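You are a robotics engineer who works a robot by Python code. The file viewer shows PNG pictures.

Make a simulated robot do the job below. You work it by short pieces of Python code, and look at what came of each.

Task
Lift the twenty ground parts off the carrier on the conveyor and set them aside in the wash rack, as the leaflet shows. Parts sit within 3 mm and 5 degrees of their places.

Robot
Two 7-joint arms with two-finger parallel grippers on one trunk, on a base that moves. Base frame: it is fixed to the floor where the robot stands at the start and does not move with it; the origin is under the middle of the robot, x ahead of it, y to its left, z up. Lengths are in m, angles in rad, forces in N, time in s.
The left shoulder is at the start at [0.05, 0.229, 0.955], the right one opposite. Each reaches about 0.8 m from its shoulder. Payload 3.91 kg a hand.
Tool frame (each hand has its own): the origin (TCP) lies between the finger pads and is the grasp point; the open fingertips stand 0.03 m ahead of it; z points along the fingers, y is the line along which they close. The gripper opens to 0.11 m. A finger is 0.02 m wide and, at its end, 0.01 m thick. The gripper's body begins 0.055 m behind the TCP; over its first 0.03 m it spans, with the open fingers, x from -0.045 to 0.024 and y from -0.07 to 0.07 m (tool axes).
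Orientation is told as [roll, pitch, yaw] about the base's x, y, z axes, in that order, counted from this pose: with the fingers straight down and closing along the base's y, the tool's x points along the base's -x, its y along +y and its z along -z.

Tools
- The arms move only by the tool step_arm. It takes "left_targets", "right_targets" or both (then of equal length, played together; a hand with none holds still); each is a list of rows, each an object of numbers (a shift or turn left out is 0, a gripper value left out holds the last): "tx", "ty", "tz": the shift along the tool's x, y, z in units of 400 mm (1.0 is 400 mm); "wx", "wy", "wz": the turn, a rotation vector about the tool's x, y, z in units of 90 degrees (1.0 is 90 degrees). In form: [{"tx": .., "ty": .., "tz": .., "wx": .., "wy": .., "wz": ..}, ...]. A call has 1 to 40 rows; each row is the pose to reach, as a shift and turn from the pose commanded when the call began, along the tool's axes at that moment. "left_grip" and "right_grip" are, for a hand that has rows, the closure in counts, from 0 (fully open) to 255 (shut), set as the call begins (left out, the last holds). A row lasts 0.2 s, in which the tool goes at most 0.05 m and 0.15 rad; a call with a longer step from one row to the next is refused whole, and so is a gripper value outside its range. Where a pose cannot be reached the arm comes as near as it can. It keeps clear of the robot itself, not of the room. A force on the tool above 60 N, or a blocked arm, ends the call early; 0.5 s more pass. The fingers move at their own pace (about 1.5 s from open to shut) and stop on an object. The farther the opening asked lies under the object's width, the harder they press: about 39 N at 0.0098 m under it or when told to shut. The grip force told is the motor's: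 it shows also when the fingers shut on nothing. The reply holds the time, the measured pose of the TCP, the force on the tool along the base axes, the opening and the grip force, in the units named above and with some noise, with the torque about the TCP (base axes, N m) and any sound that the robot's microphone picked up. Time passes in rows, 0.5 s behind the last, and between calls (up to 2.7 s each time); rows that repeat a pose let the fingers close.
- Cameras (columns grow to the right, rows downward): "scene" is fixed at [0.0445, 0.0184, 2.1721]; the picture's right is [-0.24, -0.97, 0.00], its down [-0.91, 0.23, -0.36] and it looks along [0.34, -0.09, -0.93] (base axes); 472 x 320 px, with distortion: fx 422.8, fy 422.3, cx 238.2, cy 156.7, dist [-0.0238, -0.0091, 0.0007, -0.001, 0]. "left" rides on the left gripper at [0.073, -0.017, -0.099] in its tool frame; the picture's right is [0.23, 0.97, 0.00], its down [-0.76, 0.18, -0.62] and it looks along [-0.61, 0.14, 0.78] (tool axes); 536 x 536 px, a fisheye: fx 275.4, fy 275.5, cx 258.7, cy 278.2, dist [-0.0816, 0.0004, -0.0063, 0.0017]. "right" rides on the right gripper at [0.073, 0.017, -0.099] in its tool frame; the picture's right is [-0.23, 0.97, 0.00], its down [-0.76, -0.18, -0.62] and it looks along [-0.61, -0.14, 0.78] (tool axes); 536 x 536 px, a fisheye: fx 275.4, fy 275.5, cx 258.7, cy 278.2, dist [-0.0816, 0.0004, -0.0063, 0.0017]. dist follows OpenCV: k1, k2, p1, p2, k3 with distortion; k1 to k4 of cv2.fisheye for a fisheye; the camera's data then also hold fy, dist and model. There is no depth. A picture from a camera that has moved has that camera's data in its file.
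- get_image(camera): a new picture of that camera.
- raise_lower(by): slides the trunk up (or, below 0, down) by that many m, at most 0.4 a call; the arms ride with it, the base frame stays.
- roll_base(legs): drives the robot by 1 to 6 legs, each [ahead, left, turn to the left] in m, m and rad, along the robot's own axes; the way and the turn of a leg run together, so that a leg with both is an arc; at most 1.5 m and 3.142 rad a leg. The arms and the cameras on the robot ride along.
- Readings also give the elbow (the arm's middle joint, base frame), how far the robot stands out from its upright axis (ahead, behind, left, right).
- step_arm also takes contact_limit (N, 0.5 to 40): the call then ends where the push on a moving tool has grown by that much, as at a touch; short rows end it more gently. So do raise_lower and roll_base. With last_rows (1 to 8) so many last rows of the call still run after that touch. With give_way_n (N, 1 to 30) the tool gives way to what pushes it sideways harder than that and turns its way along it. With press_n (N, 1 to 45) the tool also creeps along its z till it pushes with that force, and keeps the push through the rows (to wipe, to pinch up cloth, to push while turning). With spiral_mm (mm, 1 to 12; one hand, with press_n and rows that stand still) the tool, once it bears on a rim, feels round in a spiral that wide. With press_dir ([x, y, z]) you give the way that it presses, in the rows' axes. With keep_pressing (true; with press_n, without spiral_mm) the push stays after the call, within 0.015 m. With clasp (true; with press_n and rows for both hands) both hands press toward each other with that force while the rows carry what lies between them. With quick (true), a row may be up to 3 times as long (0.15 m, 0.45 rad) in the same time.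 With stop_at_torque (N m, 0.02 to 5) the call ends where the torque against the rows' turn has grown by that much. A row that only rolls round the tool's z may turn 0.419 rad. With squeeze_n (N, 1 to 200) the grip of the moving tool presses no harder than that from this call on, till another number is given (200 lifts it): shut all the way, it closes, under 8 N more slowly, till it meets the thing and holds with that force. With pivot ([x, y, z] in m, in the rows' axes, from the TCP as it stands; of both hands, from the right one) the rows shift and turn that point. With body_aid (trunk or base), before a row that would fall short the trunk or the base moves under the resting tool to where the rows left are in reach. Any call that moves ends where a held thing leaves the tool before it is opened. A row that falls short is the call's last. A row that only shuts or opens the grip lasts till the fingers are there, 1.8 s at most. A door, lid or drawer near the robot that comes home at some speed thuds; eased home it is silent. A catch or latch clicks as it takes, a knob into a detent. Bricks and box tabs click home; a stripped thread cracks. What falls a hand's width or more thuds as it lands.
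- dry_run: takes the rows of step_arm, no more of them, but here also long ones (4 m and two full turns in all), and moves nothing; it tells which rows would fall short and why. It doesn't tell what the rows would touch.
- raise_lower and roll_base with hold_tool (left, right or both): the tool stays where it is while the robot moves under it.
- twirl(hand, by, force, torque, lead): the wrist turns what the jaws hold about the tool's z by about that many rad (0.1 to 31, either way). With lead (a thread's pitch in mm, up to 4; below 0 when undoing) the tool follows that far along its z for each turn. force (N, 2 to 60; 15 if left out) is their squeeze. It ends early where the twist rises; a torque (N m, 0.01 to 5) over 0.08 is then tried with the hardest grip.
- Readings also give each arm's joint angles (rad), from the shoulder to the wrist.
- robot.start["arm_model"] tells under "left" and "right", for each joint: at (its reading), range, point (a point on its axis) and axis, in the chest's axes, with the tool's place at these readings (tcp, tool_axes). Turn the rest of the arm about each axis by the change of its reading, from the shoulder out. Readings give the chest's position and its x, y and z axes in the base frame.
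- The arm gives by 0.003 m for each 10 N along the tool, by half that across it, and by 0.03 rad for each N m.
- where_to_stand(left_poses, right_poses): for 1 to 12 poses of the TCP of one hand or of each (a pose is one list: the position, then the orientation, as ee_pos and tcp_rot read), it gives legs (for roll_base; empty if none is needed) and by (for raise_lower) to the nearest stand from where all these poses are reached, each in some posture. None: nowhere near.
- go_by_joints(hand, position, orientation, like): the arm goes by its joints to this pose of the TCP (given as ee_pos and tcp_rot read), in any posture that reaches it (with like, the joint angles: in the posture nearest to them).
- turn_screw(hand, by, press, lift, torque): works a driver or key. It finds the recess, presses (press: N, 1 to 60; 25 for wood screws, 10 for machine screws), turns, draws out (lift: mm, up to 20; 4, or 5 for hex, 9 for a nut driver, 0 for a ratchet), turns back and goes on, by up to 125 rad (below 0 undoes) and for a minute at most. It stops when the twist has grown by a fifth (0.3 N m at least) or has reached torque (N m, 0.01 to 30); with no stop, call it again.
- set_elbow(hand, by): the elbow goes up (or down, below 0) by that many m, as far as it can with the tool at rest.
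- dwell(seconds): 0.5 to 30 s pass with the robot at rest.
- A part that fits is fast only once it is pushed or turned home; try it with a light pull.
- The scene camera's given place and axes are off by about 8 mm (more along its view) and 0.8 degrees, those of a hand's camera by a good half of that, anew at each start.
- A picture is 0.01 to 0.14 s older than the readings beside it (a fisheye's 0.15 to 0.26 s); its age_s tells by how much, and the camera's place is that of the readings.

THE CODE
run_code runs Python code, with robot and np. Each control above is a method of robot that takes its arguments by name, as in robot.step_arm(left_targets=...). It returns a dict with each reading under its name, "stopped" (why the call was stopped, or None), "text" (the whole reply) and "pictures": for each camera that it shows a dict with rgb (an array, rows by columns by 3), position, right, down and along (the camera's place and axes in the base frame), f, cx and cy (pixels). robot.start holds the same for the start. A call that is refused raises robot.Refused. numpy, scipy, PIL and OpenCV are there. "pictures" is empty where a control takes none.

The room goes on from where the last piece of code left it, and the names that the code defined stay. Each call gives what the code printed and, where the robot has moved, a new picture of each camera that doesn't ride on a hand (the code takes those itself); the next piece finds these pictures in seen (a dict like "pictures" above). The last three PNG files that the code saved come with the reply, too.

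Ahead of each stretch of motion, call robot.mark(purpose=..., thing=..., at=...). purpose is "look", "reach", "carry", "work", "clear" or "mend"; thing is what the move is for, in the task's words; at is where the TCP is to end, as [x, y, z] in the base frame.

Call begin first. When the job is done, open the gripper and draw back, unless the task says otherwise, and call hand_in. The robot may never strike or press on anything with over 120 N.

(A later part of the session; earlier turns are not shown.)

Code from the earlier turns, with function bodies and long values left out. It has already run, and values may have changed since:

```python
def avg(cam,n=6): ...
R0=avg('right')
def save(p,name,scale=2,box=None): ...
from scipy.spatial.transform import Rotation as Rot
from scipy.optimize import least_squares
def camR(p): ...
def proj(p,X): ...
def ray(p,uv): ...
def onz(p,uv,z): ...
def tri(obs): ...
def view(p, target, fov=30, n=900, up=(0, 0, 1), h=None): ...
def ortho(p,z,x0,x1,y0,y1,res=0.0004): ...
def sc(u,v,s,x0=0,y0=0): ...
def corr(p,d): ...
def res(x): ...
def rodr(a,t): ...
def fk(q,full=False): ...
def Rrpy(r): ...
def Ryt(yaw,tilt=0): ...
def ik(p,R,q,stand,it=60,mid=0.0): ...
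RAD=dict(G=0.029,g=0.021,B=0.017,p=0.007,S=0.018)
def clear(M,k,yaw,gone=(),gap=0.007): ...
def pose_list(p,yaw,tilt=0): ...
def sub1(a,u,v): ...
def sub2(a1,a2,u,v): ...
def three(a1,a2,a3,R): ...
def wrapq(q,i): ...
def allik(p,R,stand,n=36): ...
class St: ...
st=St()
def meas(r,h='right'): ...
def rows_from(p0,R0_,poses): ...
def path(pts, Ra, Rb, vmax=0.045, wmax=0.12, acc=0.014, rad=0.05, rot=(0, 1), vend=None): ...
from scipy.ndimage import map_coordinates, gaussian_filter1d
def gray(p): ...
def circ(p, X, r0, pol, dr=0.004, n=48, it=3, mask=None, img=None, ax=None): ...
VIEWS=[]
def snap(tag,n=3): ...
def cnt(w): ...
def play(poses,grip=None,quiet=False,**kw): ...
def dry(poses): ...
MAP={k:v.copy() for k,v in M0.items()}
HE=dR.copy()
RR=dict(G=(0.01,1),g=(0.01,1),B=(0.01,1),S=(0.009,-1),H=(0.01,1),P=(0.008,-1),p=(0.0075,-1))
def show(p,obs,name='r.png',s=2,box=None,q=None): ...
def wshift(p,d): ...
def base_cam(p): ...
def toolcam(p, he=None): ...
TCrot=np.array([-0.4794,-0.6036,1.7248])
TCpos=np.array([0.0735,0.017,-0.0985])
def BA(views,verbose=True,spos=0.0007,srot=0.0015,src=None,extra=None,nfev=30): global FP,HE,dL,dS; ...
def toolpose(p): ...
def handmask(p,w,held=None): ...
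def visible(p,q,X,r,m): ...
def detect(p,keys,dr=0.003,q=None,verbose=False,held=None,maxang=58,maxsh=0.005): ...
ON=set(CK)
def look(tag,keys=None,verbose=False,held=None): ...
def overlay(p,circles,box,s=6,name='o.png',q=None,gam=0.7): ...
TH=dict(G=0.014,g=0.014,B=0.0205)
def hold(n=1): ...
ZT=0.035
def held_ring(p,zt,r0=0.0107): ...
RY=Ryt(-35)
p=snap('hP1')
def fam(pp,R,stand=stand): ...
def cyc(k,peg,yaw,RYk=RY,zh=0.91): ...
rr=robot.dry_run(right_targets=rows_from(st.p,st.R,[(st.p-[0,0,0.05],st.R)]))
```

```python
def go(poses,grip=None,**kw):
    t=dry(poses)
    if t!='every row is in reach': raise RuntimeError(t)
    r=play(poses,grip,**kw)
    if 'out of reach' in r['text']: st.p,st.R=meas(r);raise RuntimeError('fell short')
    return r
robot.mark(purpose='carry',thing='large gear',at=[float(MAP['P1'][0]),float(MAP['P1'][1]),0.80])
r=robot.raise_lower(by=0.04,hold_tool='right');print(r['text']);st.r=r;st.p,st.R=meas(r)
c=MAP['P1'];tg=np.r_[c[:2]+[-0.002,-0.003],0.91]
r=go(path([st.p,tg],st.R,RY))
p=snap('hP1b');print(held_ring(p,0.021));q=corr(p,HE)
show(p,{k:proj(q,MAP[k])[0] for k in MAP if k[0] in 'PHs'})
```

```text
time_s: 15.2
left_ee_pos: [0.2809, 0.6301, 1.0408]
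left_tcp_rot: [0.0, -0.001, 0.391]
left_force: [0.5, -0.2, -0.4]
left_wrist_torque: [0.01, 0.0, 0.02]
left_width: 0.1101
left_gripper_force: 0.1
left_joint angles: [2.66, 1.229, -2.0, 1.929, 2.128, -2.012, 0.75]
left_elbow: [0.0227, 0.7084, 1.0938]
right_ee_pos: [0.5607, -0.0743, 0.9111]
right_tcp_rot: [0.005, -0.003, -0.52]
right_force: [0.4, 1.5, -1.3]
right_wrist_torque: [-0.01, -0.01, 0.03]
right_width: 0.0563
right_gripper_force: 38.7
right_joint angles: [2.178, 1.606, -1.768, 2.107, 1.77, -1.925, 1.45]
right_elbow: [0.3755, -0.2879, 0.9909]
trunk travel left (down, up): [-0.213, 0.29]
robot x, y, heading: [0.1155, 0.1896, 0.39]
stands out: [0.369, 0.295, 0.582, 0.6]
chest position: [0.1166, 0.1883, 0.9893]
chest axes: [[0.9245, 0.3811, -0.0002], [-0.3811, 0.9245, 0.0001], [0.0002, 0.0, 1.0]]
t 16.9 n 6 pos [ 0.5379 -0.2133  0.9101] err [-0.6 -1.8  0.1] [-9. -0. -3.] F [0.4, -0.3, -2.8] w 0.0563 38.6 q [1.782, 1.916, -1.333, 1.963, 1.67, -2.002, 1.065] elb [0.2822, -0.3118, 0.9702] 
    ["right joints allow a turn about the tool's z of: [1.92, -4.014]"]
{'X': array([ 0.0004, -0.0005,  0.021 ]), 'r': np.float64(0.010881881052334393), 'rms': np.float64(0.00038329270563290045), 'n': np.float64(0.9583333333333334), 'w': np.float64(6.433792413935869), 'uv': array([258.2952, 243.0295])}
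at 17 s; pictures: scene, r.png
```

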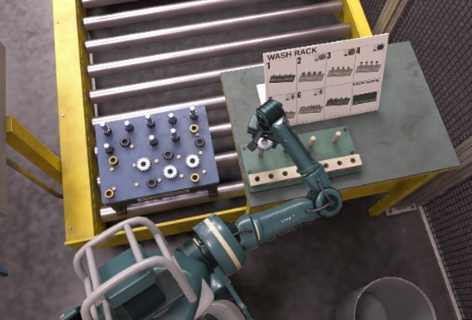

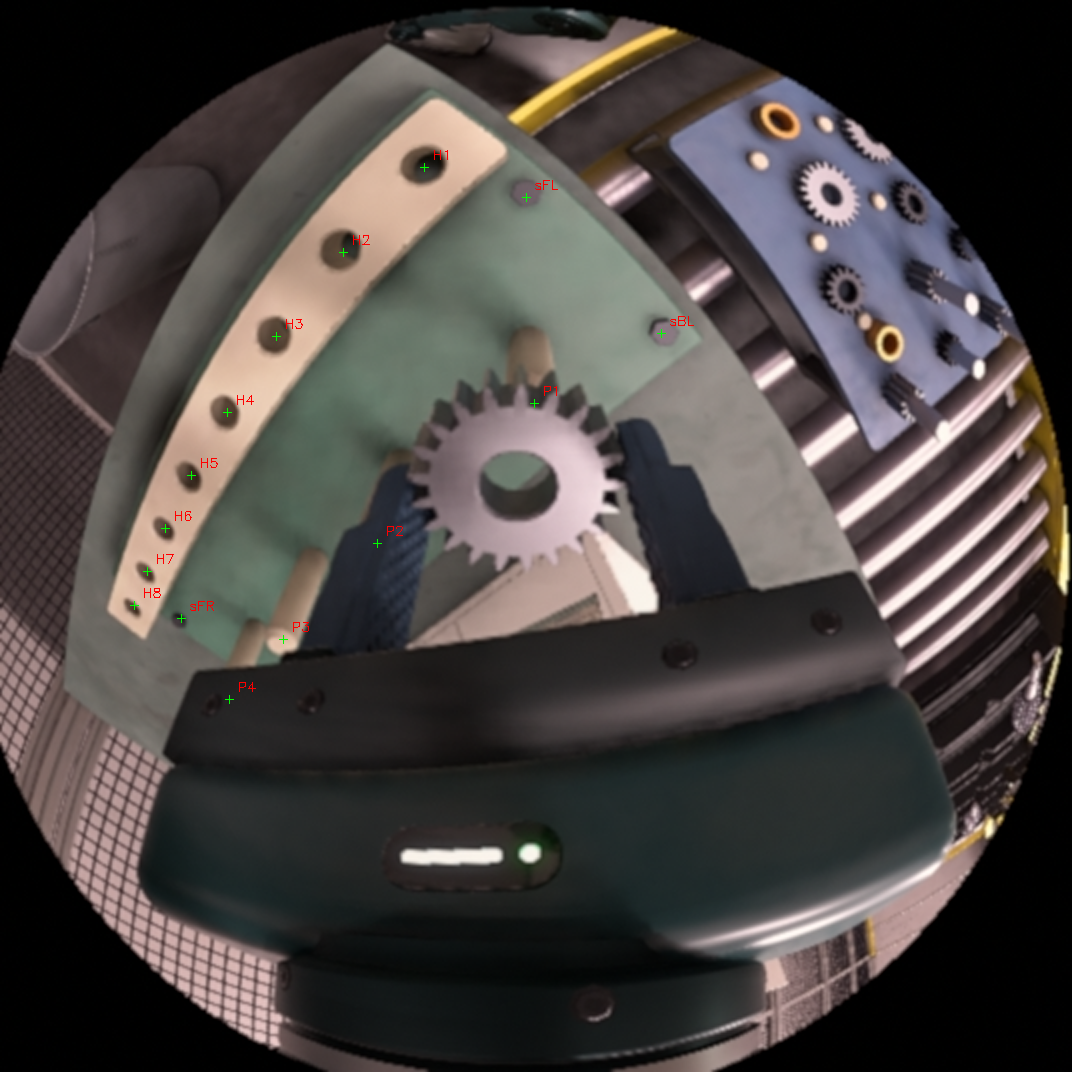

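```python
RR['H']=(0.0085,1);HK=['H%d'%i for i in range(1,9)]
HG=[(0.031,0.02,0.036)]
pa,pb=VIEWS[-2],VIEWS[-1]
pa['obs'].update(detect(pa,HK,dr=0.004,held=HG,maxsh=0.008,maxang=52));pb['obs']=detect(pb,sorted(ON)+HK,dr=0.004,held=HG,maxsh=0.008,verbose=True)
SD=BA(VIEWS,verbose=2);st.p,st.R=toolpose(pb);print(st.p,meas(st.r)[0])
for k in HK+['P1','P2','P3','P4']: print(k,MAP[k],np.round(SD.get(k,np.zeros(3))*1000,1))
def chroma(p):
    a=p['rgb'].astype(float);return (a[...,0]-a[...,1])/(a[...,0]+a[...,1]+10)*100
def sil(p,xy,zs,r0,img,m=None,pol=1,dr=0.005):
    q=p['fit'];d=np.array(xy)-q['position'][:2];D=np.linalg.norm(d);d=d/D;n=np.array([-d[1],d[0]]);ts=np.linspace(-r0-dr,r0+dr,121);out=[]
    for z in zs:
        P=np.c_[np.array(xy)+ts[:,None]*n,np.full(len(ts),z)];uv=proj(q,P)
        if m is not None and m[uv[:,1].round().astype(int),uv[:,0].round().astype(int)].any(): continue
        I=map_coordinates(img,[uv[:,1],uv[:,0]],order=1);G=pol*gaussian_filter1d(I,3,order=1,mode='nearest');e=[]
        for s,sel in((1,ts<-r0+dr),(-1,ts>r0-dr)):
            g=s*G*sel;w=np.clip(g-0.55*g.max(),0,None)*(np.abs(np.arange(121)-g.argmax())<14);e.append((w@ts)/(w.sum()+1e-9))
        out.append((z,(e[0]+e[1])/2,(e[1]-e[0])/2))
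    return np.array(out),n,D
for k in('P1','P2','P3','P4'):
    for p in (R0,pa,pb):
        m=handmask(p,p['r']['right_width'],HG if p is not R0 else None)
        o,n,D=sil(p,MAP[k][:2],np.arange(0.772,0.826,0.003),0.008,chroma(p),m,dr=0.006)
        if len(o): print(k,p['tag'],len(o),'n',n,'D %.3f'%D,'off',np.round(o[:,1]*1000,1),'r %.1f'%(np.median(o[:,2])*1000))
overlay(pa,[(np.r_[MAP[k][:2],z],0.008,(255,0,0)) for k in('P1','P2','P3','P4') for z in(0.765,MAP['P2'][2])],(40,220,190,380),7)
```

```text
B1 [0.2 1.7] r 0.0100 rms 0.0004 n 1.00 w 3.9 True
  B3 [0.7 1.5] r 0.0097 rms 0.0004 n 1.00 w 4.0 True
  G1 [0.3 1.5] r 0.0099 rms 0.0003 n 1.00 w 4.1 True
  Sa [-0.2  1. ] r 0.0083 rms 0.0005 n 0.60 w 3.0 False
  Sg [0.9 2.6] r 0.0093 rms 0.0005 n 1.00 w 3.2 True
  g3 [0.3 1.4] r 0.0100 rms 0.0003 n 1.00 w 2.5 True
  H1 [-1.3  0.5] r 0.0088 rms 0.0002 n 1.00 w 5.3 True
  H2 [-1.5  0.1] r 0.0089 rms 0.0002 n 1.00 w 3.8 True
  H3 [-1.5 -0.4] r 0.0087 rms 0.0002 n 1.00 w 4.6 True
  H4 [-1.8 -0.8] r 0.0085 rms 0.0004 n 1.00 w 4.4 True
  H5 [-1.6 -1.8] r 0.0084 rms 0.0005 n 1.00 w 2.9 True
  H6 [-1.1 -1.8] r 0.0082 rms 0.0003 n 1.00 w 3.2 True
  H7 [-1.5 -2.9] r 0.0080 rms 0.0005 n 1.00 w 2.7 True
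hP1 15 rms px 0.09 [ 1.  -0.5  0.1  1.   0.8  0.9]
hP1b 12 rms px 0.06 [-0.  -0.4  0.8 -0.3 -0.6  0.4]
cost 52.6 HE [-0.4  2.7 -3.8  0.4  2.2 -7.2] sd [0.3 0.4 1.2 1.6 1.4 1.2] odo [-1.3 -0.8  0.1] FP [0.1 0.  0.1] fing rms 0.31
[ 0.5371 -0.2124  0.9099] [ 0.5379 -0.2133  0.9101]
H1 [ 0.4474 -0.168   0.799 ] [0.7 0.7 1.4]
H2 [ 0.4444 -0.2159  0.7991] [0.7 0.8 1.4]
H3 [ 0.4415 -0.2641  0.7991] [0.8 0.9 1.4]
H4 [ 0.4386 -0.3123  0.7991] [0.8 1.  1.5]
H5 [ 0.4355 -0.3602  0.7991] [0.9 1.1 1.5]
H6 [ 0.4327 -0.4084  0.799 ] [0.9 1.3 1.5]
H7 [ 0.4298 -0.4567  0.7991] [1.  1.4 1.5]
H8 [ 0.427  -0.5042  0.799 ] [1.1 1.6 1.5]
P1 [ 0.5405 -0.2085  0.8331] [0. 0. 0.]
P2 [ 0.5322 -0.2965  0.8365] [1.3 1.3 2. ]
P3 [ 0.5268 -0.3869  0.8364] [1.3 1.5 2. ]
P4 [ 0.5218 -0.4769  0.8365] [1.4 1.7 2. ]
P1 start 1 n [0.6768 0.7361] D 0.273 off [-1.2] r 8.9
P1 hP1b 2 n [0.6976 0.7165] D 0.076 off [-1.1 -1.2] r 10.2
P2 hP1 18 n [0.9947 0.1025] D 0.276 off [-0.2 -0.2 -0.2 -0.2 -0.1 -0.2 -0.2 -0.3 -0.2 -0.2 -0.3 -0.2 -0.3 -0.2 -0.  -0.2 -0.2 -0.5] r 9.8
P3 start 18 n [0.8887 0.4585] D 0.409 off [-0.2 -0.5 -0.5 -0.5 -0.3 -0.2 -0.1 -0.2 -0.1 -0.   0.1  0.  -0.1 -0.  -0.1 -0.1 -0.3 -0.6] r 9.9
P3 hP1 8 n [0.998  0.0628] D 0.366 off [-1.9  1.6 -1.1 -1.7 -2.1 -0.9 -0.5 -0.2] r 8.7
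P4 start 18 n [0.9277 0.3734] D 0.489 off [-0.8 -0.8 -0.4 -0.5 -0.4 -0.3 -0.6 -0.5 -0.6 -0.6 -0.5 -0.3 -0.   0.3  0.2  0.6  0.5  0.2] r 10.0
P4 hP1 18 n [0.9992 0.0395] D 0.456 off [-0.7 -0.5 -1.8 -1.4 -3.9 -3.3 -2.5 -2.8 -3.6  0.2 -0.2 -0.  -0.2 -0.5 -0.2 -0.3 -0.5 -0.7] r 10.1
at 17 s; pictures: o.png
```

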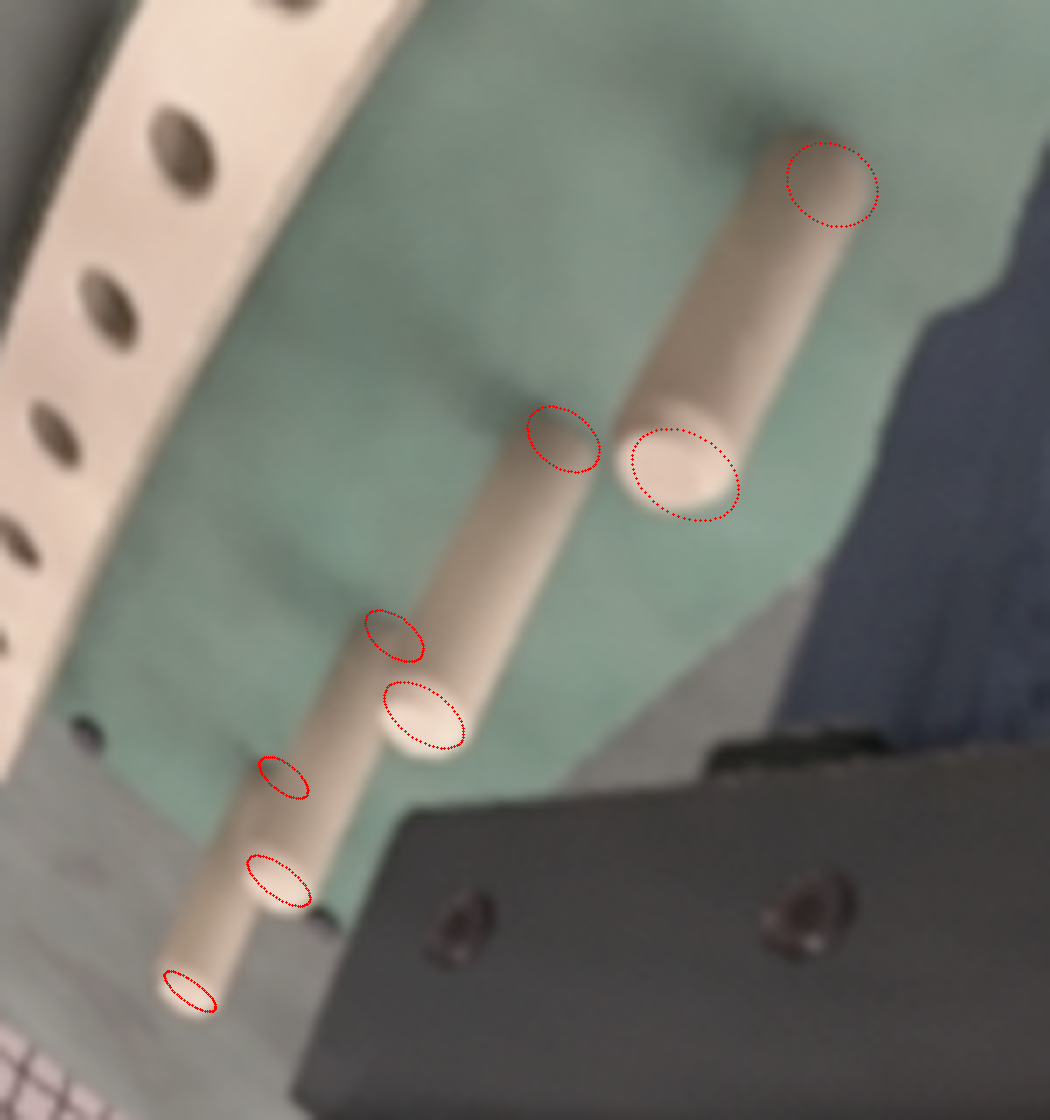

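```python
def rackframe():
    H=np.array([MAP[k] for k in HK]);i=np.arange(8)-3.5;c=H.mean(0);d=(i@(H-c))/(i@i);pitch=np.linalg.norm(d[:2]);ey=-d[:2]/pitch
    return c,np.array([ey[1],-ey[0]]),ey,pitch
PEG=np.array([0.0925,0.0,0.090])
def pegxy(i,par=None):
    par=PEG if par is None else par;c,ex,ey,_=rackframe();return c[:2]+ex*par[0]+ey*(par[1]+par[2]*(2.5-i))
SIL=[]
def addsil(p,pegs,held,z0=0.772,z1=0.828,v=True):
    m=handmask(p,p['r']['right_width'],held);img=chroma(p)
    for i in pegs:
        xy=pegxy(i);o,n,D=sil(p,xy,np.arange(z0,z1,0.002),0.0099,img,m,dr=0.003)
        if len(o): o=o[np.abs(o[:,2]-0.0099)<0.0006]
        if len(o)>=3:
            z=np.median(o[:,0]);off=np.median(o[:,1]);SIL.append((p,i,proj(p['fit'],np.r_[xy+off*n,z])[0],z))
            if v: print(p['tag'],i,len(o),'off %.2f sd %.2f r %.2f'%(off*1000,o[:,1].std()*1000,np.median(o[:,2])*1000),n)
def fitpegs():
    global PEG
    def f(par):
        r=[]
        for p,i,uv,z in SIL:
            X=onz(p['fit'],uv,z)[0];d=X-p['fit']['position'];D=np.linalg.norm(d);n=np.array([-d[1],d[0]])/np.hypot(*d[:2]);r.append((pegxy(i,par)-X[:2])@n/(0.0001+0.001*D))
        return np.r_[r,par[1]/0.001,(par[2]-0.09)/0.001]
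    s=least_squares(f,PEG,x_scale=0.001,loss='soft_l1');PEG=s.x;print('PEG',PEG*1000,np.round(s.fun,1))
addsil(R0,(1,2,3,4),None);addsil(pa,(1,2,4),[(0.029,0.022,0.035)]);addsil(pb,(1,2,3,4),[(0.029,0.022,0.035)],z0=0.766)
fitpegs();print(rackframe(),[pegxy(i) for i in(1,2,3,4)])
cs=[]
for i in(1,2,3): cs+=[(np.r_[pegxy(i),0.765],0.0099,(255,0,0)),(np.r_[pegxy(i),0.839],0.0065,(0,0,255)),(np.r_[pegxy(i),0.833],0.0099,(0,255,0))]
overlay(pa,cs,(70,230,180,360),9,gam=1)
overlay(pb,cs,(120,140,320,340),6,name='o2.png',gam=1)
```

```text
start 3 28 off -0.04 sd 0.18 r 9.84 [0.8887 0.4584]
start 4 19 off -0.05 sd 0.23 r 9.76 [0.928  0.3726]
hP1 2 28 off -0.16 sd 0.06 r 9.83 [0.9947 0.1024]
hP1 4 12 off 0.16 sd 0.28 r 10.25 [0.9993 0.0383]
hP1b 1 16 off -0.08 sd 0.05 r 9.69 [0.7073 0.7069]
PEG [92.4533 -0.0135 89.9633] [ 0.   0.   0.2 -0.3 -0.  -0.  -0. ]
(array([ 0.4371, -0.3362,  0.7991]), array([ 0.9982, -0.0606]), array([0.0606, 0.9982]), np.float64(0.048164088245100864)) [array([ 0.5376, -0.2072]), array([ 0.5321, -0.2969]), array([ 0.5267, -0.3867]), array([ 0.5212, -0.4765])]
at 17 s; pictures: o.png, o2.png
```

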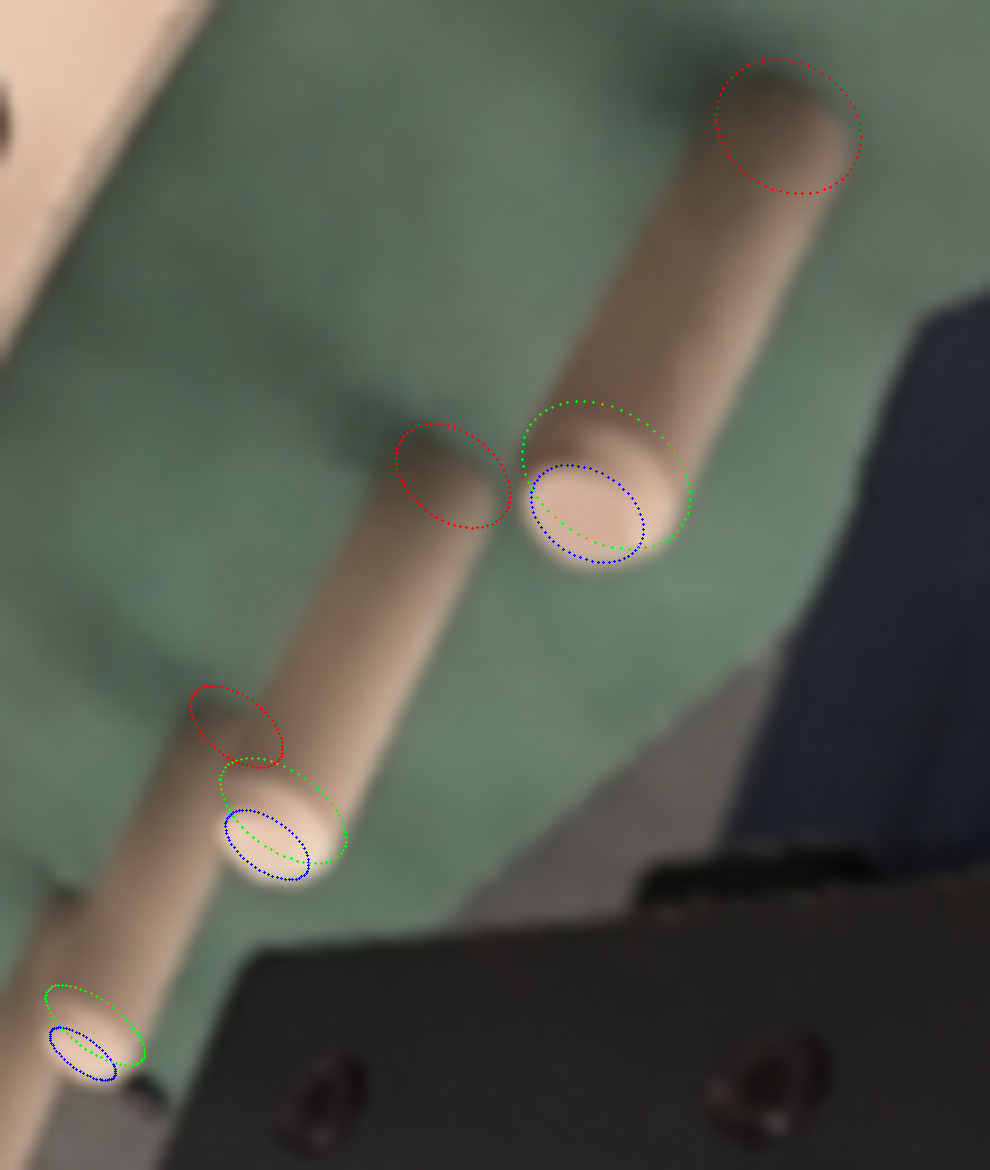

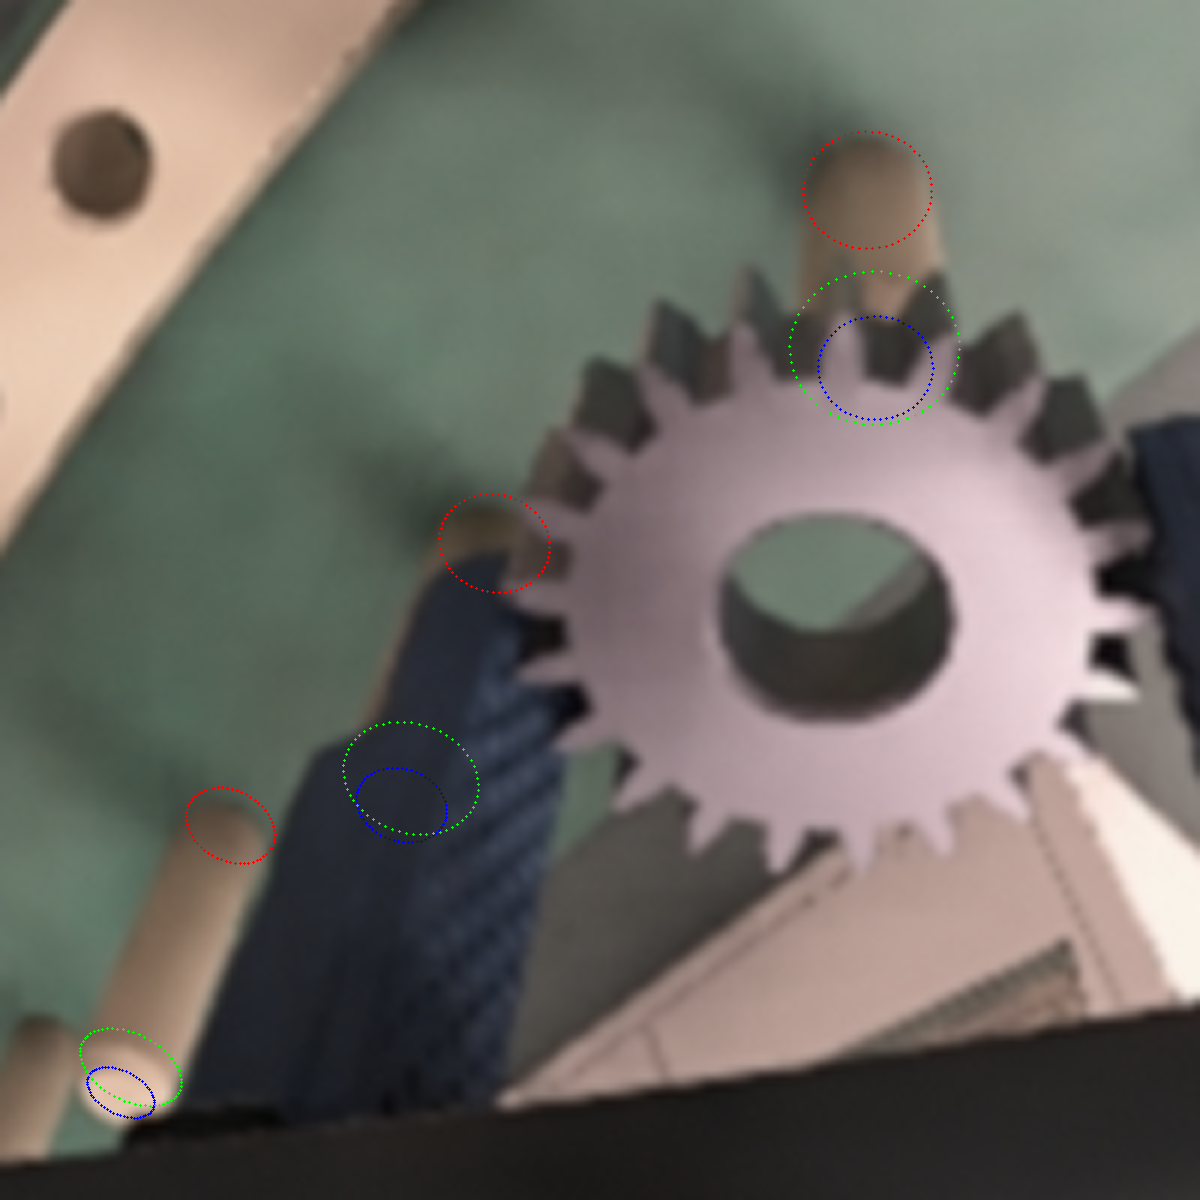

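```python
ZP=0.840;ZR=0.7665
hx=held_ring(pa,0.021)['X'];print(hx)
def over(i,hx,zb,R=None):
    R=RY if R is None else R;o=R@hx
    return np.r_[pegxy(i)-o[:2],zb]
r=go(path([st.p,over(1,hx,ZP+ZT+0.006)],st.R,RY))
p=look('nP1',sorted(ON)+HK,held=HG)
print('bore - peg',np.round(((st.p+st.R@hx)[:2]-pegxy(1))*1000,2),st.p,Rot.from_matrix(st.R@RY.T).as_rotvec())
show(p,p['obs'])
```

```text
[ 0.0002 -0.0003  0.021 ]
t 17.9 n 3 pos [ 0.5388 -0.2058  0.8812] err [0.9 1.2 0.2] [ 2. -5. -4.] F [0.6, -0.4, -2.9] w 0.0563 38.7 q [1.639, 1.962, -1.351, 2.012, 1.672, -1.834, 1.068] elb [0.2667, -0.3151, 0.9927] 
    ["right joints allow a turn about the tool's z of: [1.92, -4.014]"]
nP1 11 rms px 0.06 [-0.5  0.7  0.2 -1.1 -0.9 -0.9]
cost 55.4 HE [-0.3  2.7 -3.7  0.1  2.  -7.2] sd [0.3 0.4 1.2 1.6 1.3 1.1] odo [-1.3 -0.5  0. ] FP [ 0.1 -0.   0.1] fing rms 0.32
tool fit - reading [-1.2  0.3  0.6] [1.  4.  1.3] ['B1', 'B3', 'G1', 'H1', 'H2', 'H3', 'H4', 'H5', 'H6', 'Sg', 'g3']
bore - peg [-0.41  1.08] [ 0.5376 -0.2055  0.8818] [ 0.0026 -0.0008 -0.0029]
at 18 s; pictures: scene, r.png
```

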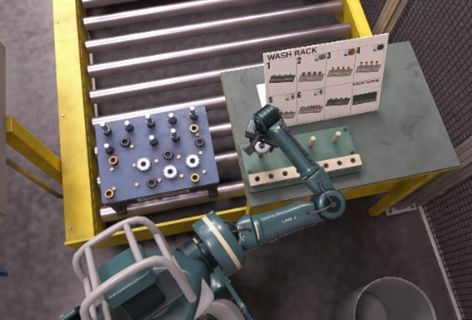

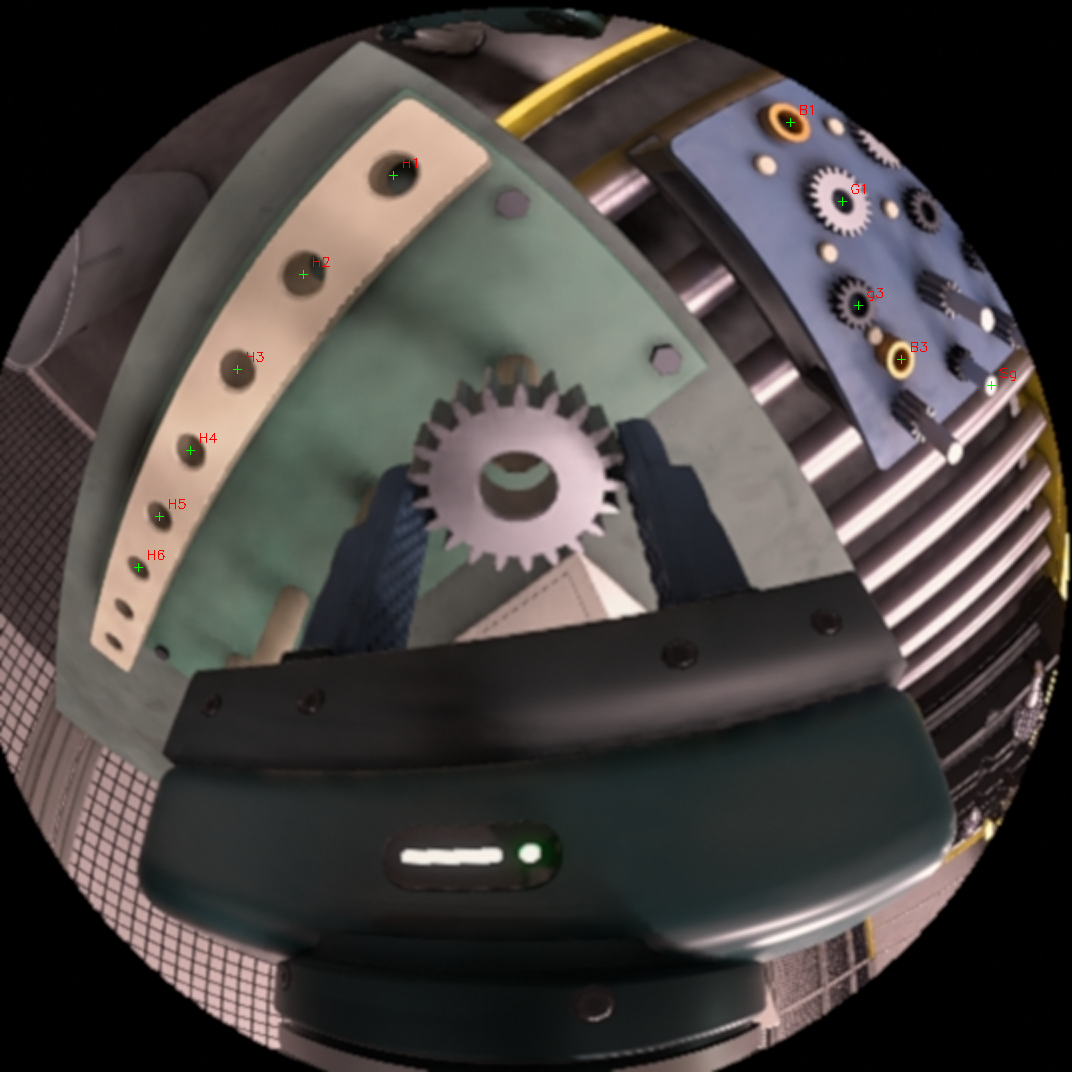

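```python
def down(a,b,R,step=0.015):
    n=max(1,int(np.ceil(np.linalg.norm(b-a)/step)));return [(a,R)]+[(a+(b-a)*i/n,R) for i in range(1,n+1)]
r=go(down(over(1,hx,ZP+ZT+0.002),over(1,hx,ZR+ZT-0.001),RY),contact_limit=10)
p=snap('dP1');p['obs']=detect(p,HK,held=HG);BA(VIEWS,verbose=1);tp,tR=toolpose(p);print(tp,tp-st.p,held_ring(p,0.021))
show(p,p['obs'])
```

```text
t 21.5 n 7 pos [ 0.5375 -0.2076  0.8042] err [-0.5 -1.1  3.7] [-2. -1. -2.] F [-0.3, 0.2, 4.5] w 0.0563 39.2 q [1.445, 2.002, -1.473, 2.042, 1.609, -1.532, 1.047] elb [0.2563, -0.3112, 1.0024] 
    ["right joints allow a turn about the tool's z of: [1.92, -4.014]"]
dP1 4 rms px 0.08 [-1.1 -0.1  0.4  0.4  0.2 -0. ]
cost 58.3 HE [-0.4  2.7 -3.6  0.2  2.4 -7.5] sd [0.3 0.4 1.2 1.5 1.2 1.1] odo [-1.  -0.4  0.1] FP [ 0.1 -0.1  0.1] fing rms 0.32
[ 0.5384 -0.2063  0.8032] [0.0005 0.0002 0.0027] {'X': array([ 0.0001, -0.0008,  0.021 ]), 'r': np.float64(0.011131418663278611), 'rms': np.float64(0.000281316234314879), 'n': np.float64(0.625), 'w': np.float64(6.135347467110346), 'uv': array([257.8389, 243.6341])}
at 22 s; pictures: scene, r.png
```

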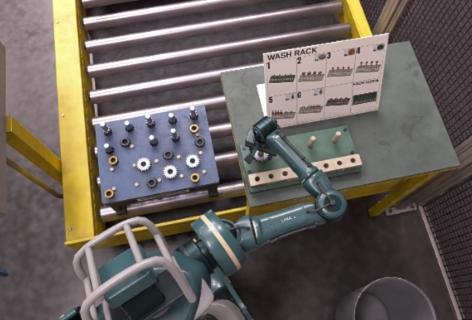

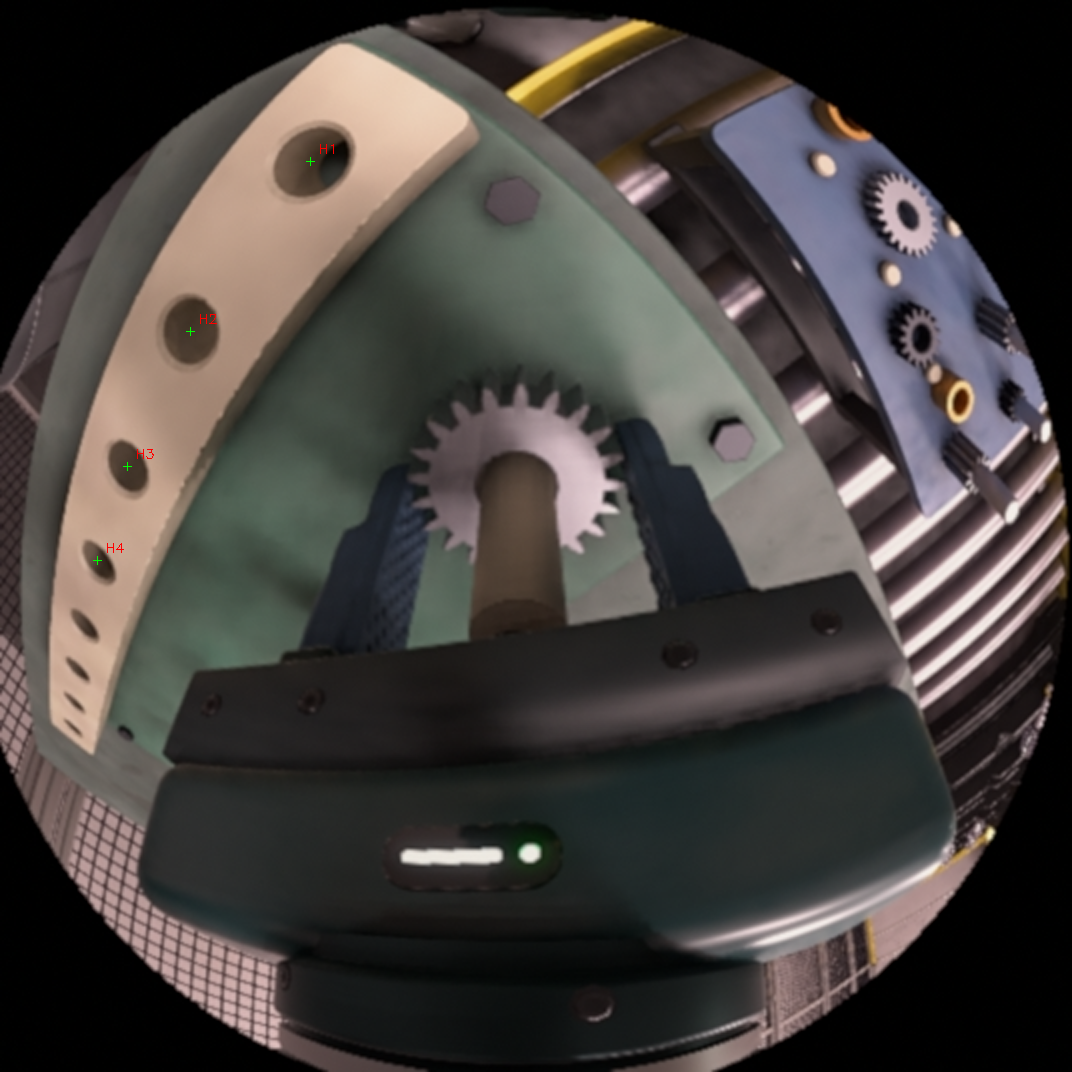

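```python
ZR=0.768
PK=[k for k in MAP if k[0]=='p'];RR['p']=(0.007,-1)
for v in VIEWS:
    o=detect(v,PK,q=v['fit'],held=HG if v['tag'][1:3]=='P1' else None,maxang=40);v['obs'].update(o);print(v['tag'],sorted(o))
SD=BA(VIEWS,verbose=False)
for k in PK: print(k,MAP[k])
RAD.update(G=0.0292,g=0.0212,B=0.0165,p=0.0078,S=0.017)
def clear(M,k,yaw,gone=(),gap=0.006):
    c=M[k][:2];a=np.radians(yaw);ex=np.array([np.cos(a),np.sin(a)]);ey=np.array([-np.sin(a),np.cos(a)]);best=(1,None);r0=RAD[k[0]]
    for j,v in M.items():
        if j==k or j in gone or j[0] not in RAD: continue
        d=v[:2]-c;u=abs(d@ex);w=abs(d@ey)
        opts=[(0.0105,0.0105,RAD[j[0]])]
        if j[0]=='S':
            opts.append((0.013,0.022,0.017 if j in('Sa','Sb','Se','Sf') else 0.008))
        for hw,th,rj in opts:
            dd=np.hypot(max(u-hw,0),max(w-(r0+gap+th),r0-w,0))-rj
            if dd<best[0]: best=(dd,j)
    return best
ys=list(range(-80,91,10));print('  ',ys)
for k in ['G1','G2','G3','B1','B2','B3','B4','g1','g2','g3','g4']:
    gone=['G4'] if k[0]=='G' else ['G1','G2','G3','G4']+(['B1','B2','B3','B4'] if k[0]=='g' else [])
    print(k,MAP[k],' '.join('%d:%d'%(y,round(clear(MAP,k,y,gone)[0]*1000)) for y in ys))
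```

```text
stand ['p2', 'p3', 'p4', 'p5', 'p7', 'p8', 'p9']
hG4 ['p3', 'p4', 'p5', 'p9']
nG4 ['p4', 'p5', 'p9']
gG4 ['p4', 'p5', 'p9']
hP1 ['p1', 'p10', 'p12', 'p2', 'p3', 'p6', 'p7']
hP1b ['p1', 'p10', 'p6']
nP1 ['p1', 'p10', 'p6', 'p7']
dP1 ['p1', 'p6']
cost 66.6 HE [-0.4  2.7 -3.6  0.2  2.4 -7.5] sd [0.3 0.4 1.2 1.5 1.2 1.1] odo [-1.  -0.4  0.1] FP [ 0.1 -0.1  0.1] fing rms 0.32
p1 [ 0.5724 -0.0021  0.6411]
p10 [ 0.7283 -0.0116  0.6411]
p11 [0.7438 0.2439 0.6411]
p2 [0.5774 0.0833 0.641 ]
p3 [0.5826 0.1676 0.6412]
p4 [0.5872 0.2533 0.641 ]
p5 [0.5929 0.338  0.6411]
p6 [ 0.6506 -0.0067  0.641 ]
p7 [0.6556 0.0784 0.6411]
p8 [0.6653 0.2483 0.6411]
p9 [0.6715 0.3331 0.6411]
p12 [0.6608 0.1635 0.6411]
   [-80, -70, -60, -50, -40, -30, -20, -10, 0, 10, 20, 30, 40, 50, 60, 70, 80, 90]
G1 [0.623  0.0302 0.6489] -80:6 -70:5 -60:6 -50:4 -40:4 -30:4 -20:3 -10:7 0:9 10:2 20:-5 30:-8 40:-8 50:-8 60:0 70:6 80:7 90:7
G2 [0.6025 0.121  0.6489] -80:3 -70:6 -60:2 -50:-6 -40:-8 -30:-8 -20:-8 -10:0 0:2 10:-4 20:-3 30:-3 40:-3 50:5 60:6 70:3 80:4 90:4
G3 [0.6581 0.212  0.649 ] -80:14 -70:14 -60:10 -50:5 -40:-1 -30:-6 -20:-8 -10:-8 0:-8 10:-5 20:-4 30:4 40:11 50:17 60:22 70:18 80:14 90:13
B1 [0.5537 0.0363 0.6555] -80:23 -70:18 -60:14 -50:11 -40:10 -30:12 -20:11 -10:7 0:2 10:0 20:2 30:2 40:1 50:1 60:6 70:11 80:16 90:20
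B2 [0.5738 0.3552 0.6556] -80:2 -70:5 -60:9 -50:12 -40:14 -30:11 -20:7 -10:4 0:1 10:-3 20:-6 30:-8 40:-8 50:-8 60:-8 70:-8 80:-5 90:-1
B3 [ 0.7511 -0.0049  0.6556] -80:-8 -70:-8 -60:-8 -50:-8 -40:-5 -30:-2 -20:1 -10:4 0:8 10:11 20:12 30:9 40:5 50:-2 60:-7 70:-7 80:-8 90:-8
B4 [0.7    0.3199 0.6556] -80:-3 -70:-4 -60:-3 -50:1 -40:5 -30:11 -20:16 -10:14 0:11 10:8 20:4 30:0 40:-5 50:-8 60:-8 70:-8 80:-8 90:-5
g1 [0.5782 0.1967 0.6488] -80:20 -70:16 -60:12 -50:8 -40:4 -30:0 -20:-4 -10:-8 0:-8 10:-8 20:-8 30:-8 40:-3 50:1 60:5 70:9 80:13 90:17
g2 [0.673  0.1149 0.6489] -80:15 -70:10 -60:5 -50:-1 -40:-6 -30:-5 -20:-5 -10:-6 0:-1 10:4 20:4 30:3 40:5 50:7 60:7 70:5 80:8 90:14
g3 [ 0.6927 -0.014   0.649 ] -80:-8 -70:-8 -60:-3 -50:3 -40:7 -30:11 -20:15 -10:19 0:24 10:23 20:19 30:14 40:9 50:3 60:-3 70:-4 80:-8 90:-8
g4 [0.7669 0.2647 0.649 ] -80:-2 -70:-7 -60:-8 -50:-8 -40:-8 -30:-8 -20:-4 -10:1 0:5 10:8 20:8 30:7 40:6 50:2 60:4 70:4 80:2 90:2
at 22 s; pictures: none, as the robot has not moved
```

```python
gv=[v for v in VIEWS if v['tag']=='gG4'][0];print('tip',toolpose(gv)[0][2]-(MAP['G4'][2]-0.014),MAP['G4'],'rack floor',toolpose(VIEWS[-1])[0][2]-0.035)
YAW=dict(G1=-2,G2=56,G3=58,B1=-30,B2=-38,B3=14,B4=-18,g1=-62,g2=52,g3=0,g4=15)
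OPEN=dict(G=0.071,B=0.047,g=0.055);THING=dict(G='large gear',B='bronze bush',g='small gear')
def fl(v): return [round(float(x),4) for x in v]
def look(tag,keys,held=None,g=0.7,gr=0.5,verbose=False):
    p=snap(tag);p['obs']=detect(p,keys,verbose=verbose,held=held,dr=0.0035,maxsh=0.006);BA(VIEWS,verbose=1)
    tp,tR=toolpose(p);pm,Rm=meas(st.r);dp=tp-st.p;dr=Rot.from_matrix(tR@st.R.T).as_rotvec()
    print('  fit-read',np.round((tp-pm)*1000,1),'fit-cmd',np.round(dp*1000,1),np.round(dr*1000,1),sorted(p['obs']))
    st.p=st.p+g*dp;st.R=Rot.from_rotvec(gr*dr).as_matrix()@st.R
    return p
def release(w,thing):
    robot.mark(purpose='clear',thing=thing,at=fl(st.p));return play(hold(1),cnt(w))
ZHI=0.897
def reach(k,grip=None,zup=ZHI):
    c=MAP[k];R=Ryt(YAW[k]);hov=np.r_[c[:2],c[2]+ZT+0.018]
    pts=[st.p]+([np.r_[st.p[:2],zup+0.012]] if st.p[2]<zup-0.005 else [])+[(0.565,-0.10,zup),np.r_[c[:2],0.80],hov]
    rad=([0.022] if len(pts)==5 else [])+[0.08,0.045]
    robot.mark(purpose='reach',thing=THING[k[0]],at=fl(np.r_[c[:2],c[2]-TH[k[0]]+ZT+0.002]))
    go(path(pts,st.R,R,rad=rad,rot=(0.2,0.85)),grip)
    p=look('h'+k,sorted(ON)+PK);tp,tR=toolpose(p)
    print('  part - tool',np.round((MAP[k]-tp)*1000,1),k in p['obs']);show(p,p['obs'],s=2);return p
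release(OPEN['G'],'large gear')
p=reach('G3')
```

```text
tip 0.033506909134102814 [0.6356 0.3124 0.649 ] rack floor 0.7682312724917801
t 22.9 n 1 pos [ 0.5375 -0.2078  0.8045] err [-0.5 -1.3  4. ] [ 4. -1. -4.] F [-0.2, 0.1, 0.5] w 0.0713 0.1 q [1.445, 2.005, -1.471, 2.042, 1.613, -1.531, 1.044] elb [0.2554, -0.3155, 1.0042] 
    ["right joints allow a turn about the tool's z of: [1.92, -4.014]"]
t 27.6 n 22 pos [0.6578 0.2129 0.7029] err [-0.3  0.9  0.9] [-5.  1.  3.] F [0.5, 0.2, 0.2] w 0.0713 0.0 q [1.236, 0.635, -1.374, 1.513, 1.304, -1.553, 0.232] elb [0.5428, -0.0645, 0.9031] 
    ["right joints allow a turn about the tool's z of: [2.793, -3.142]"]
hG3 7 rms px 0.79 [-1.1  1.6 -2.8 -0.5 -0.7 -0.2]
cost 104.4 HE [-0.4  2.9 -5.   0.7  2.8 -8.1] sd [0.3 0.4 1.  1.5 1.2 1. ] odo [-0.9 -0.2  0.2] FP [0.2 0.3 0.2] fing rms 0.28
  fit-read [-0.8 -1.1  1.8] fit-cmd [-1.1 -0.3  2.7] [-5.5 -1.   2.7] ['G2', 'G3', 'g1', 'p11', 'p12', 'p4', 'p8']
  part - tool [  0.   1. -55.] True
at 28 s; pictures: scene, r.png
```

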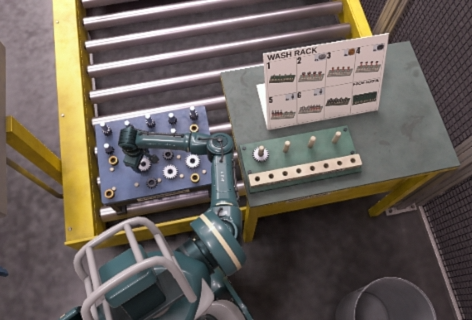

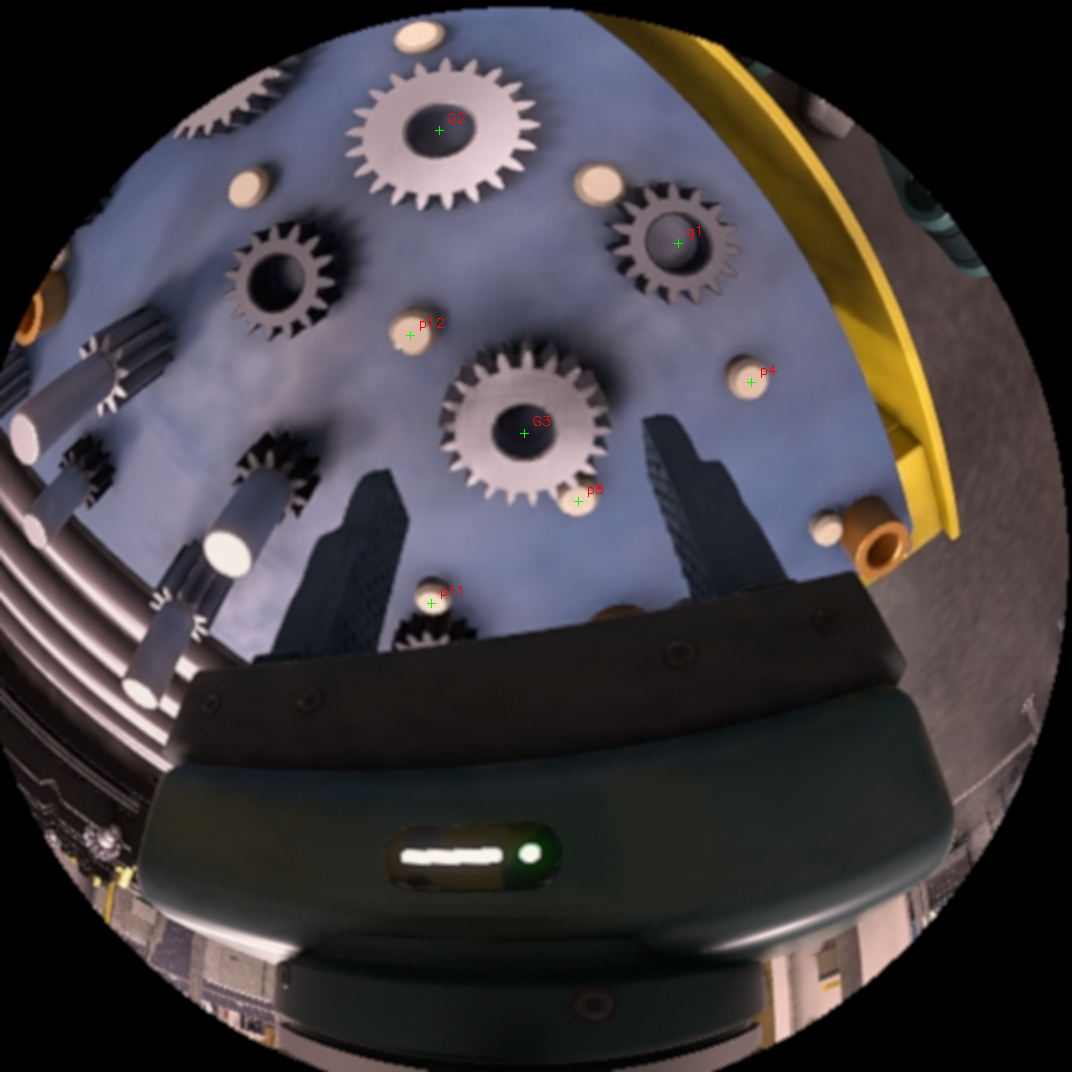

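```python
def cam_from_tool(p,pm,Rm):
    q=dict(p);q['position']=pm+Rm@TCpos;q['right'],q['down'],q['along']=(Rm@Rot.from_rotvec(TCrot).as_matrix()).T;return q
def tool_cam(p):
    R=camR(p)@Rot.from_rotvec(TCrot).as_matrix().T;return p['position']-R@TCpos,R
def tool_fk(r):
    a,b=fk(np.array(r['right_joint angles']));C=np.array(r['chest axes']).T;u,s,vt=np.linalg.svd(C@b);return C@a+r['chest position'],u@vt
def src_read(p): return cam_from_tool(p,*meas(p['r']))
def src_fk(p): return cam_from_tool(p,*tool_fk(p['r']))
def src_mix(p):
    a,A=meas(p['r']);b,B=tool_cam(p);return cam_from_tool(p,(a+b)/2,Rot.from_matrix([A,B]).mean().as_matrix())
for v in [R0]+VIEWS:
    a,A=meas(v['r']);b,B=tool_cam(v);c,C=tool_fk(v['r'])
    print(v['tag'],'cam-read',np.round((b-a)*1000,1),np.round(Rot.from_matrix(B@A.T).as_rotvec()*1000,1),'fk-read',np.round((c-a)*1000,1),np.round(Rot.from_matrix(C@A.T).as_rotvec()*1000,1))
print({k:np.round(proj(p['fit'],MAP[k])[0]-uv,1) for k,uv in p['obs'].items()})
for v in VIEWS: v['obs']={k:u for k,u in v['obs'].items() if k[0]!='p' or v['tag'] in('stand','hP1')}
for s in (base_cam,src_read,src_fk,src_mix): print(s.__name__);BA(VIEWS,src=s,verbose=(s is src_mix))
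```

```text
start cam-read [-1.5 -0.2 -1.6] [ 2.3 -0.5 -0.9] fk-read [-2.4  0.8  0.2] [ 1.7 -1.4 -0. ]
stand cam-read [-0.9 -0.5  0.1] [-2.2  0.1 -0.2] fk-read [-0.8  1.6  1.6] [ 0.2 -1.  -0.6]
hG4 cam-read [ 0.3  0.1 -0.9] [-0.3 -0.5  0.9] fk-read [0.2 0.9 2.5] [-1.1 -2.2 -1. ]
nG4 cam-read [-0.1 -0.1 -0.1] [-0.5 -1.9  0.3] fk-read [-0.5 -0.   1. ] [ 1.6 -4.9 -0.5]
gG4 cam-read [-1.2  1.  -0.2] [-0.7  2.  -1.5] fk-read [-0.4  0.2  1.8] [ 1.7 -1.7 -1.4]
hP1 cam-read [-1.  -0.  -0.1] [2.1 0.5 1.1] fk-read [-0.8 -0.8  0.6] [ 1.4 -0.6 -0.9]
hP1b cam-read [-0.9  1.1  0.7] [ 3.2 -0.3  1.7] fk-read [-0.1  0.5  0.2] [ 3.  -1.6 -1.3]
nP1 cam-read [-1.3  1.3  0.3] [2.6 3.8 1.1] fk-read [-0.9  0.3 -1.1] [ 1.5  2.7 -1.1]
dP1 cam-read [ 1.7  2.1 -0.5] [ 0.9 -1.1  0.4] fk-read [1.1 1.  0.4] [ 0.6 -0.  -1.2]
hG3 cam-read [-1.3  0.  -1.4] [-0.1 -1.1  0.3] fk-read [-0.7 -0.6 -1.3] [ 1.5  0.4 -1.7]
{'G2': array([-1.8, -1.7]), 'G3': array([-0.7,  1.2]), 'g1': array([ 0.4, -0.3]), 'p11': array([-0.1,  0.4]), 'p4': array([0.3, 0.1]), 'p8': array([-0.1,  0.2]), 'p12': array([-0.3,  0.2])}
base_cam
cost 92.4 HE [-0.4  2.8 -4.7  0.5  2.7 -7.7] sd [0.3 0.4 1.  1.5 1.2 1.1] odo [-0.8 -0.2  0.2] FP [0.2 0.2 0.2] fing rms 0.29
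src_read
cost 85.5 HE [-0.5  3.4 -5.7  3.2  3.  -8.4] sd [0.3 0.4 1.  1.5 1.2 1.1] odo [-1.4 -0.2 -1. ] FP [0.2 0.5 0.2] fing rms 0.28
src_fk
cost 97.8 HE [-0.6  3.2 -4.5  3.1  3.5 -8. ] sd [0.3 0.4 1.  1.5 1.2 1.1] odo [ 0.  -0.9 -1.3] FP [0.2 0.2 0.2] fing rms 0.29
src_mix
start 42 rms px 0.27 [ 0.1  0.3 -0.4 -0.6  0.8  0.4]
left 30 rms px 0.26 
scene 51 rms px 0.10 
stand 24 rms px 0.17 [ 0.8  0.1 -0.4 -0.4  0.9 -0.1]
hG4 9 rms px 0.08 [-0.4  0.3 -0.1  0.2 -0.7 -0.8]
nG4 4 rms px 0.04 [ 0.3 -0.1  0.1  0.1  0.3 -0.5]
gG4 3 rms px 0.11 [-0.2 -0.7  1.   0.3  0.4  0.4]
hP1 22 rms px 0.13 [ 1.  -0.6  0.1  1.2  0.9  0.7]
hP1b 12 rms px 0.07 [ 0.3 -0.6  0.3  0.1  0.   0.6]
nP1 11 rms px 0.07 [-0.4  0.4 -0.2 -0.7 -1.6 -1.8]
dP1 4 rms px 0.07 [-0.1 -0.1  0.8  0.2  0.5  0.2]
hG3 3 rms px 1.81 [-0.6  0.2 -1.7  0.5 -0.6  0.1]
cost 85.0 HE [-0.4  3.1 -5.2  1.7  2.9 -8. ] sd [0.3 0.4 1.  1.5 1.2 1.1] odo [-1.1 -0.2 -0.4] FP [0.2 0.4 0.2] fing rms 0.28
at 28 s; pictures: none, as the robot has not moved
```

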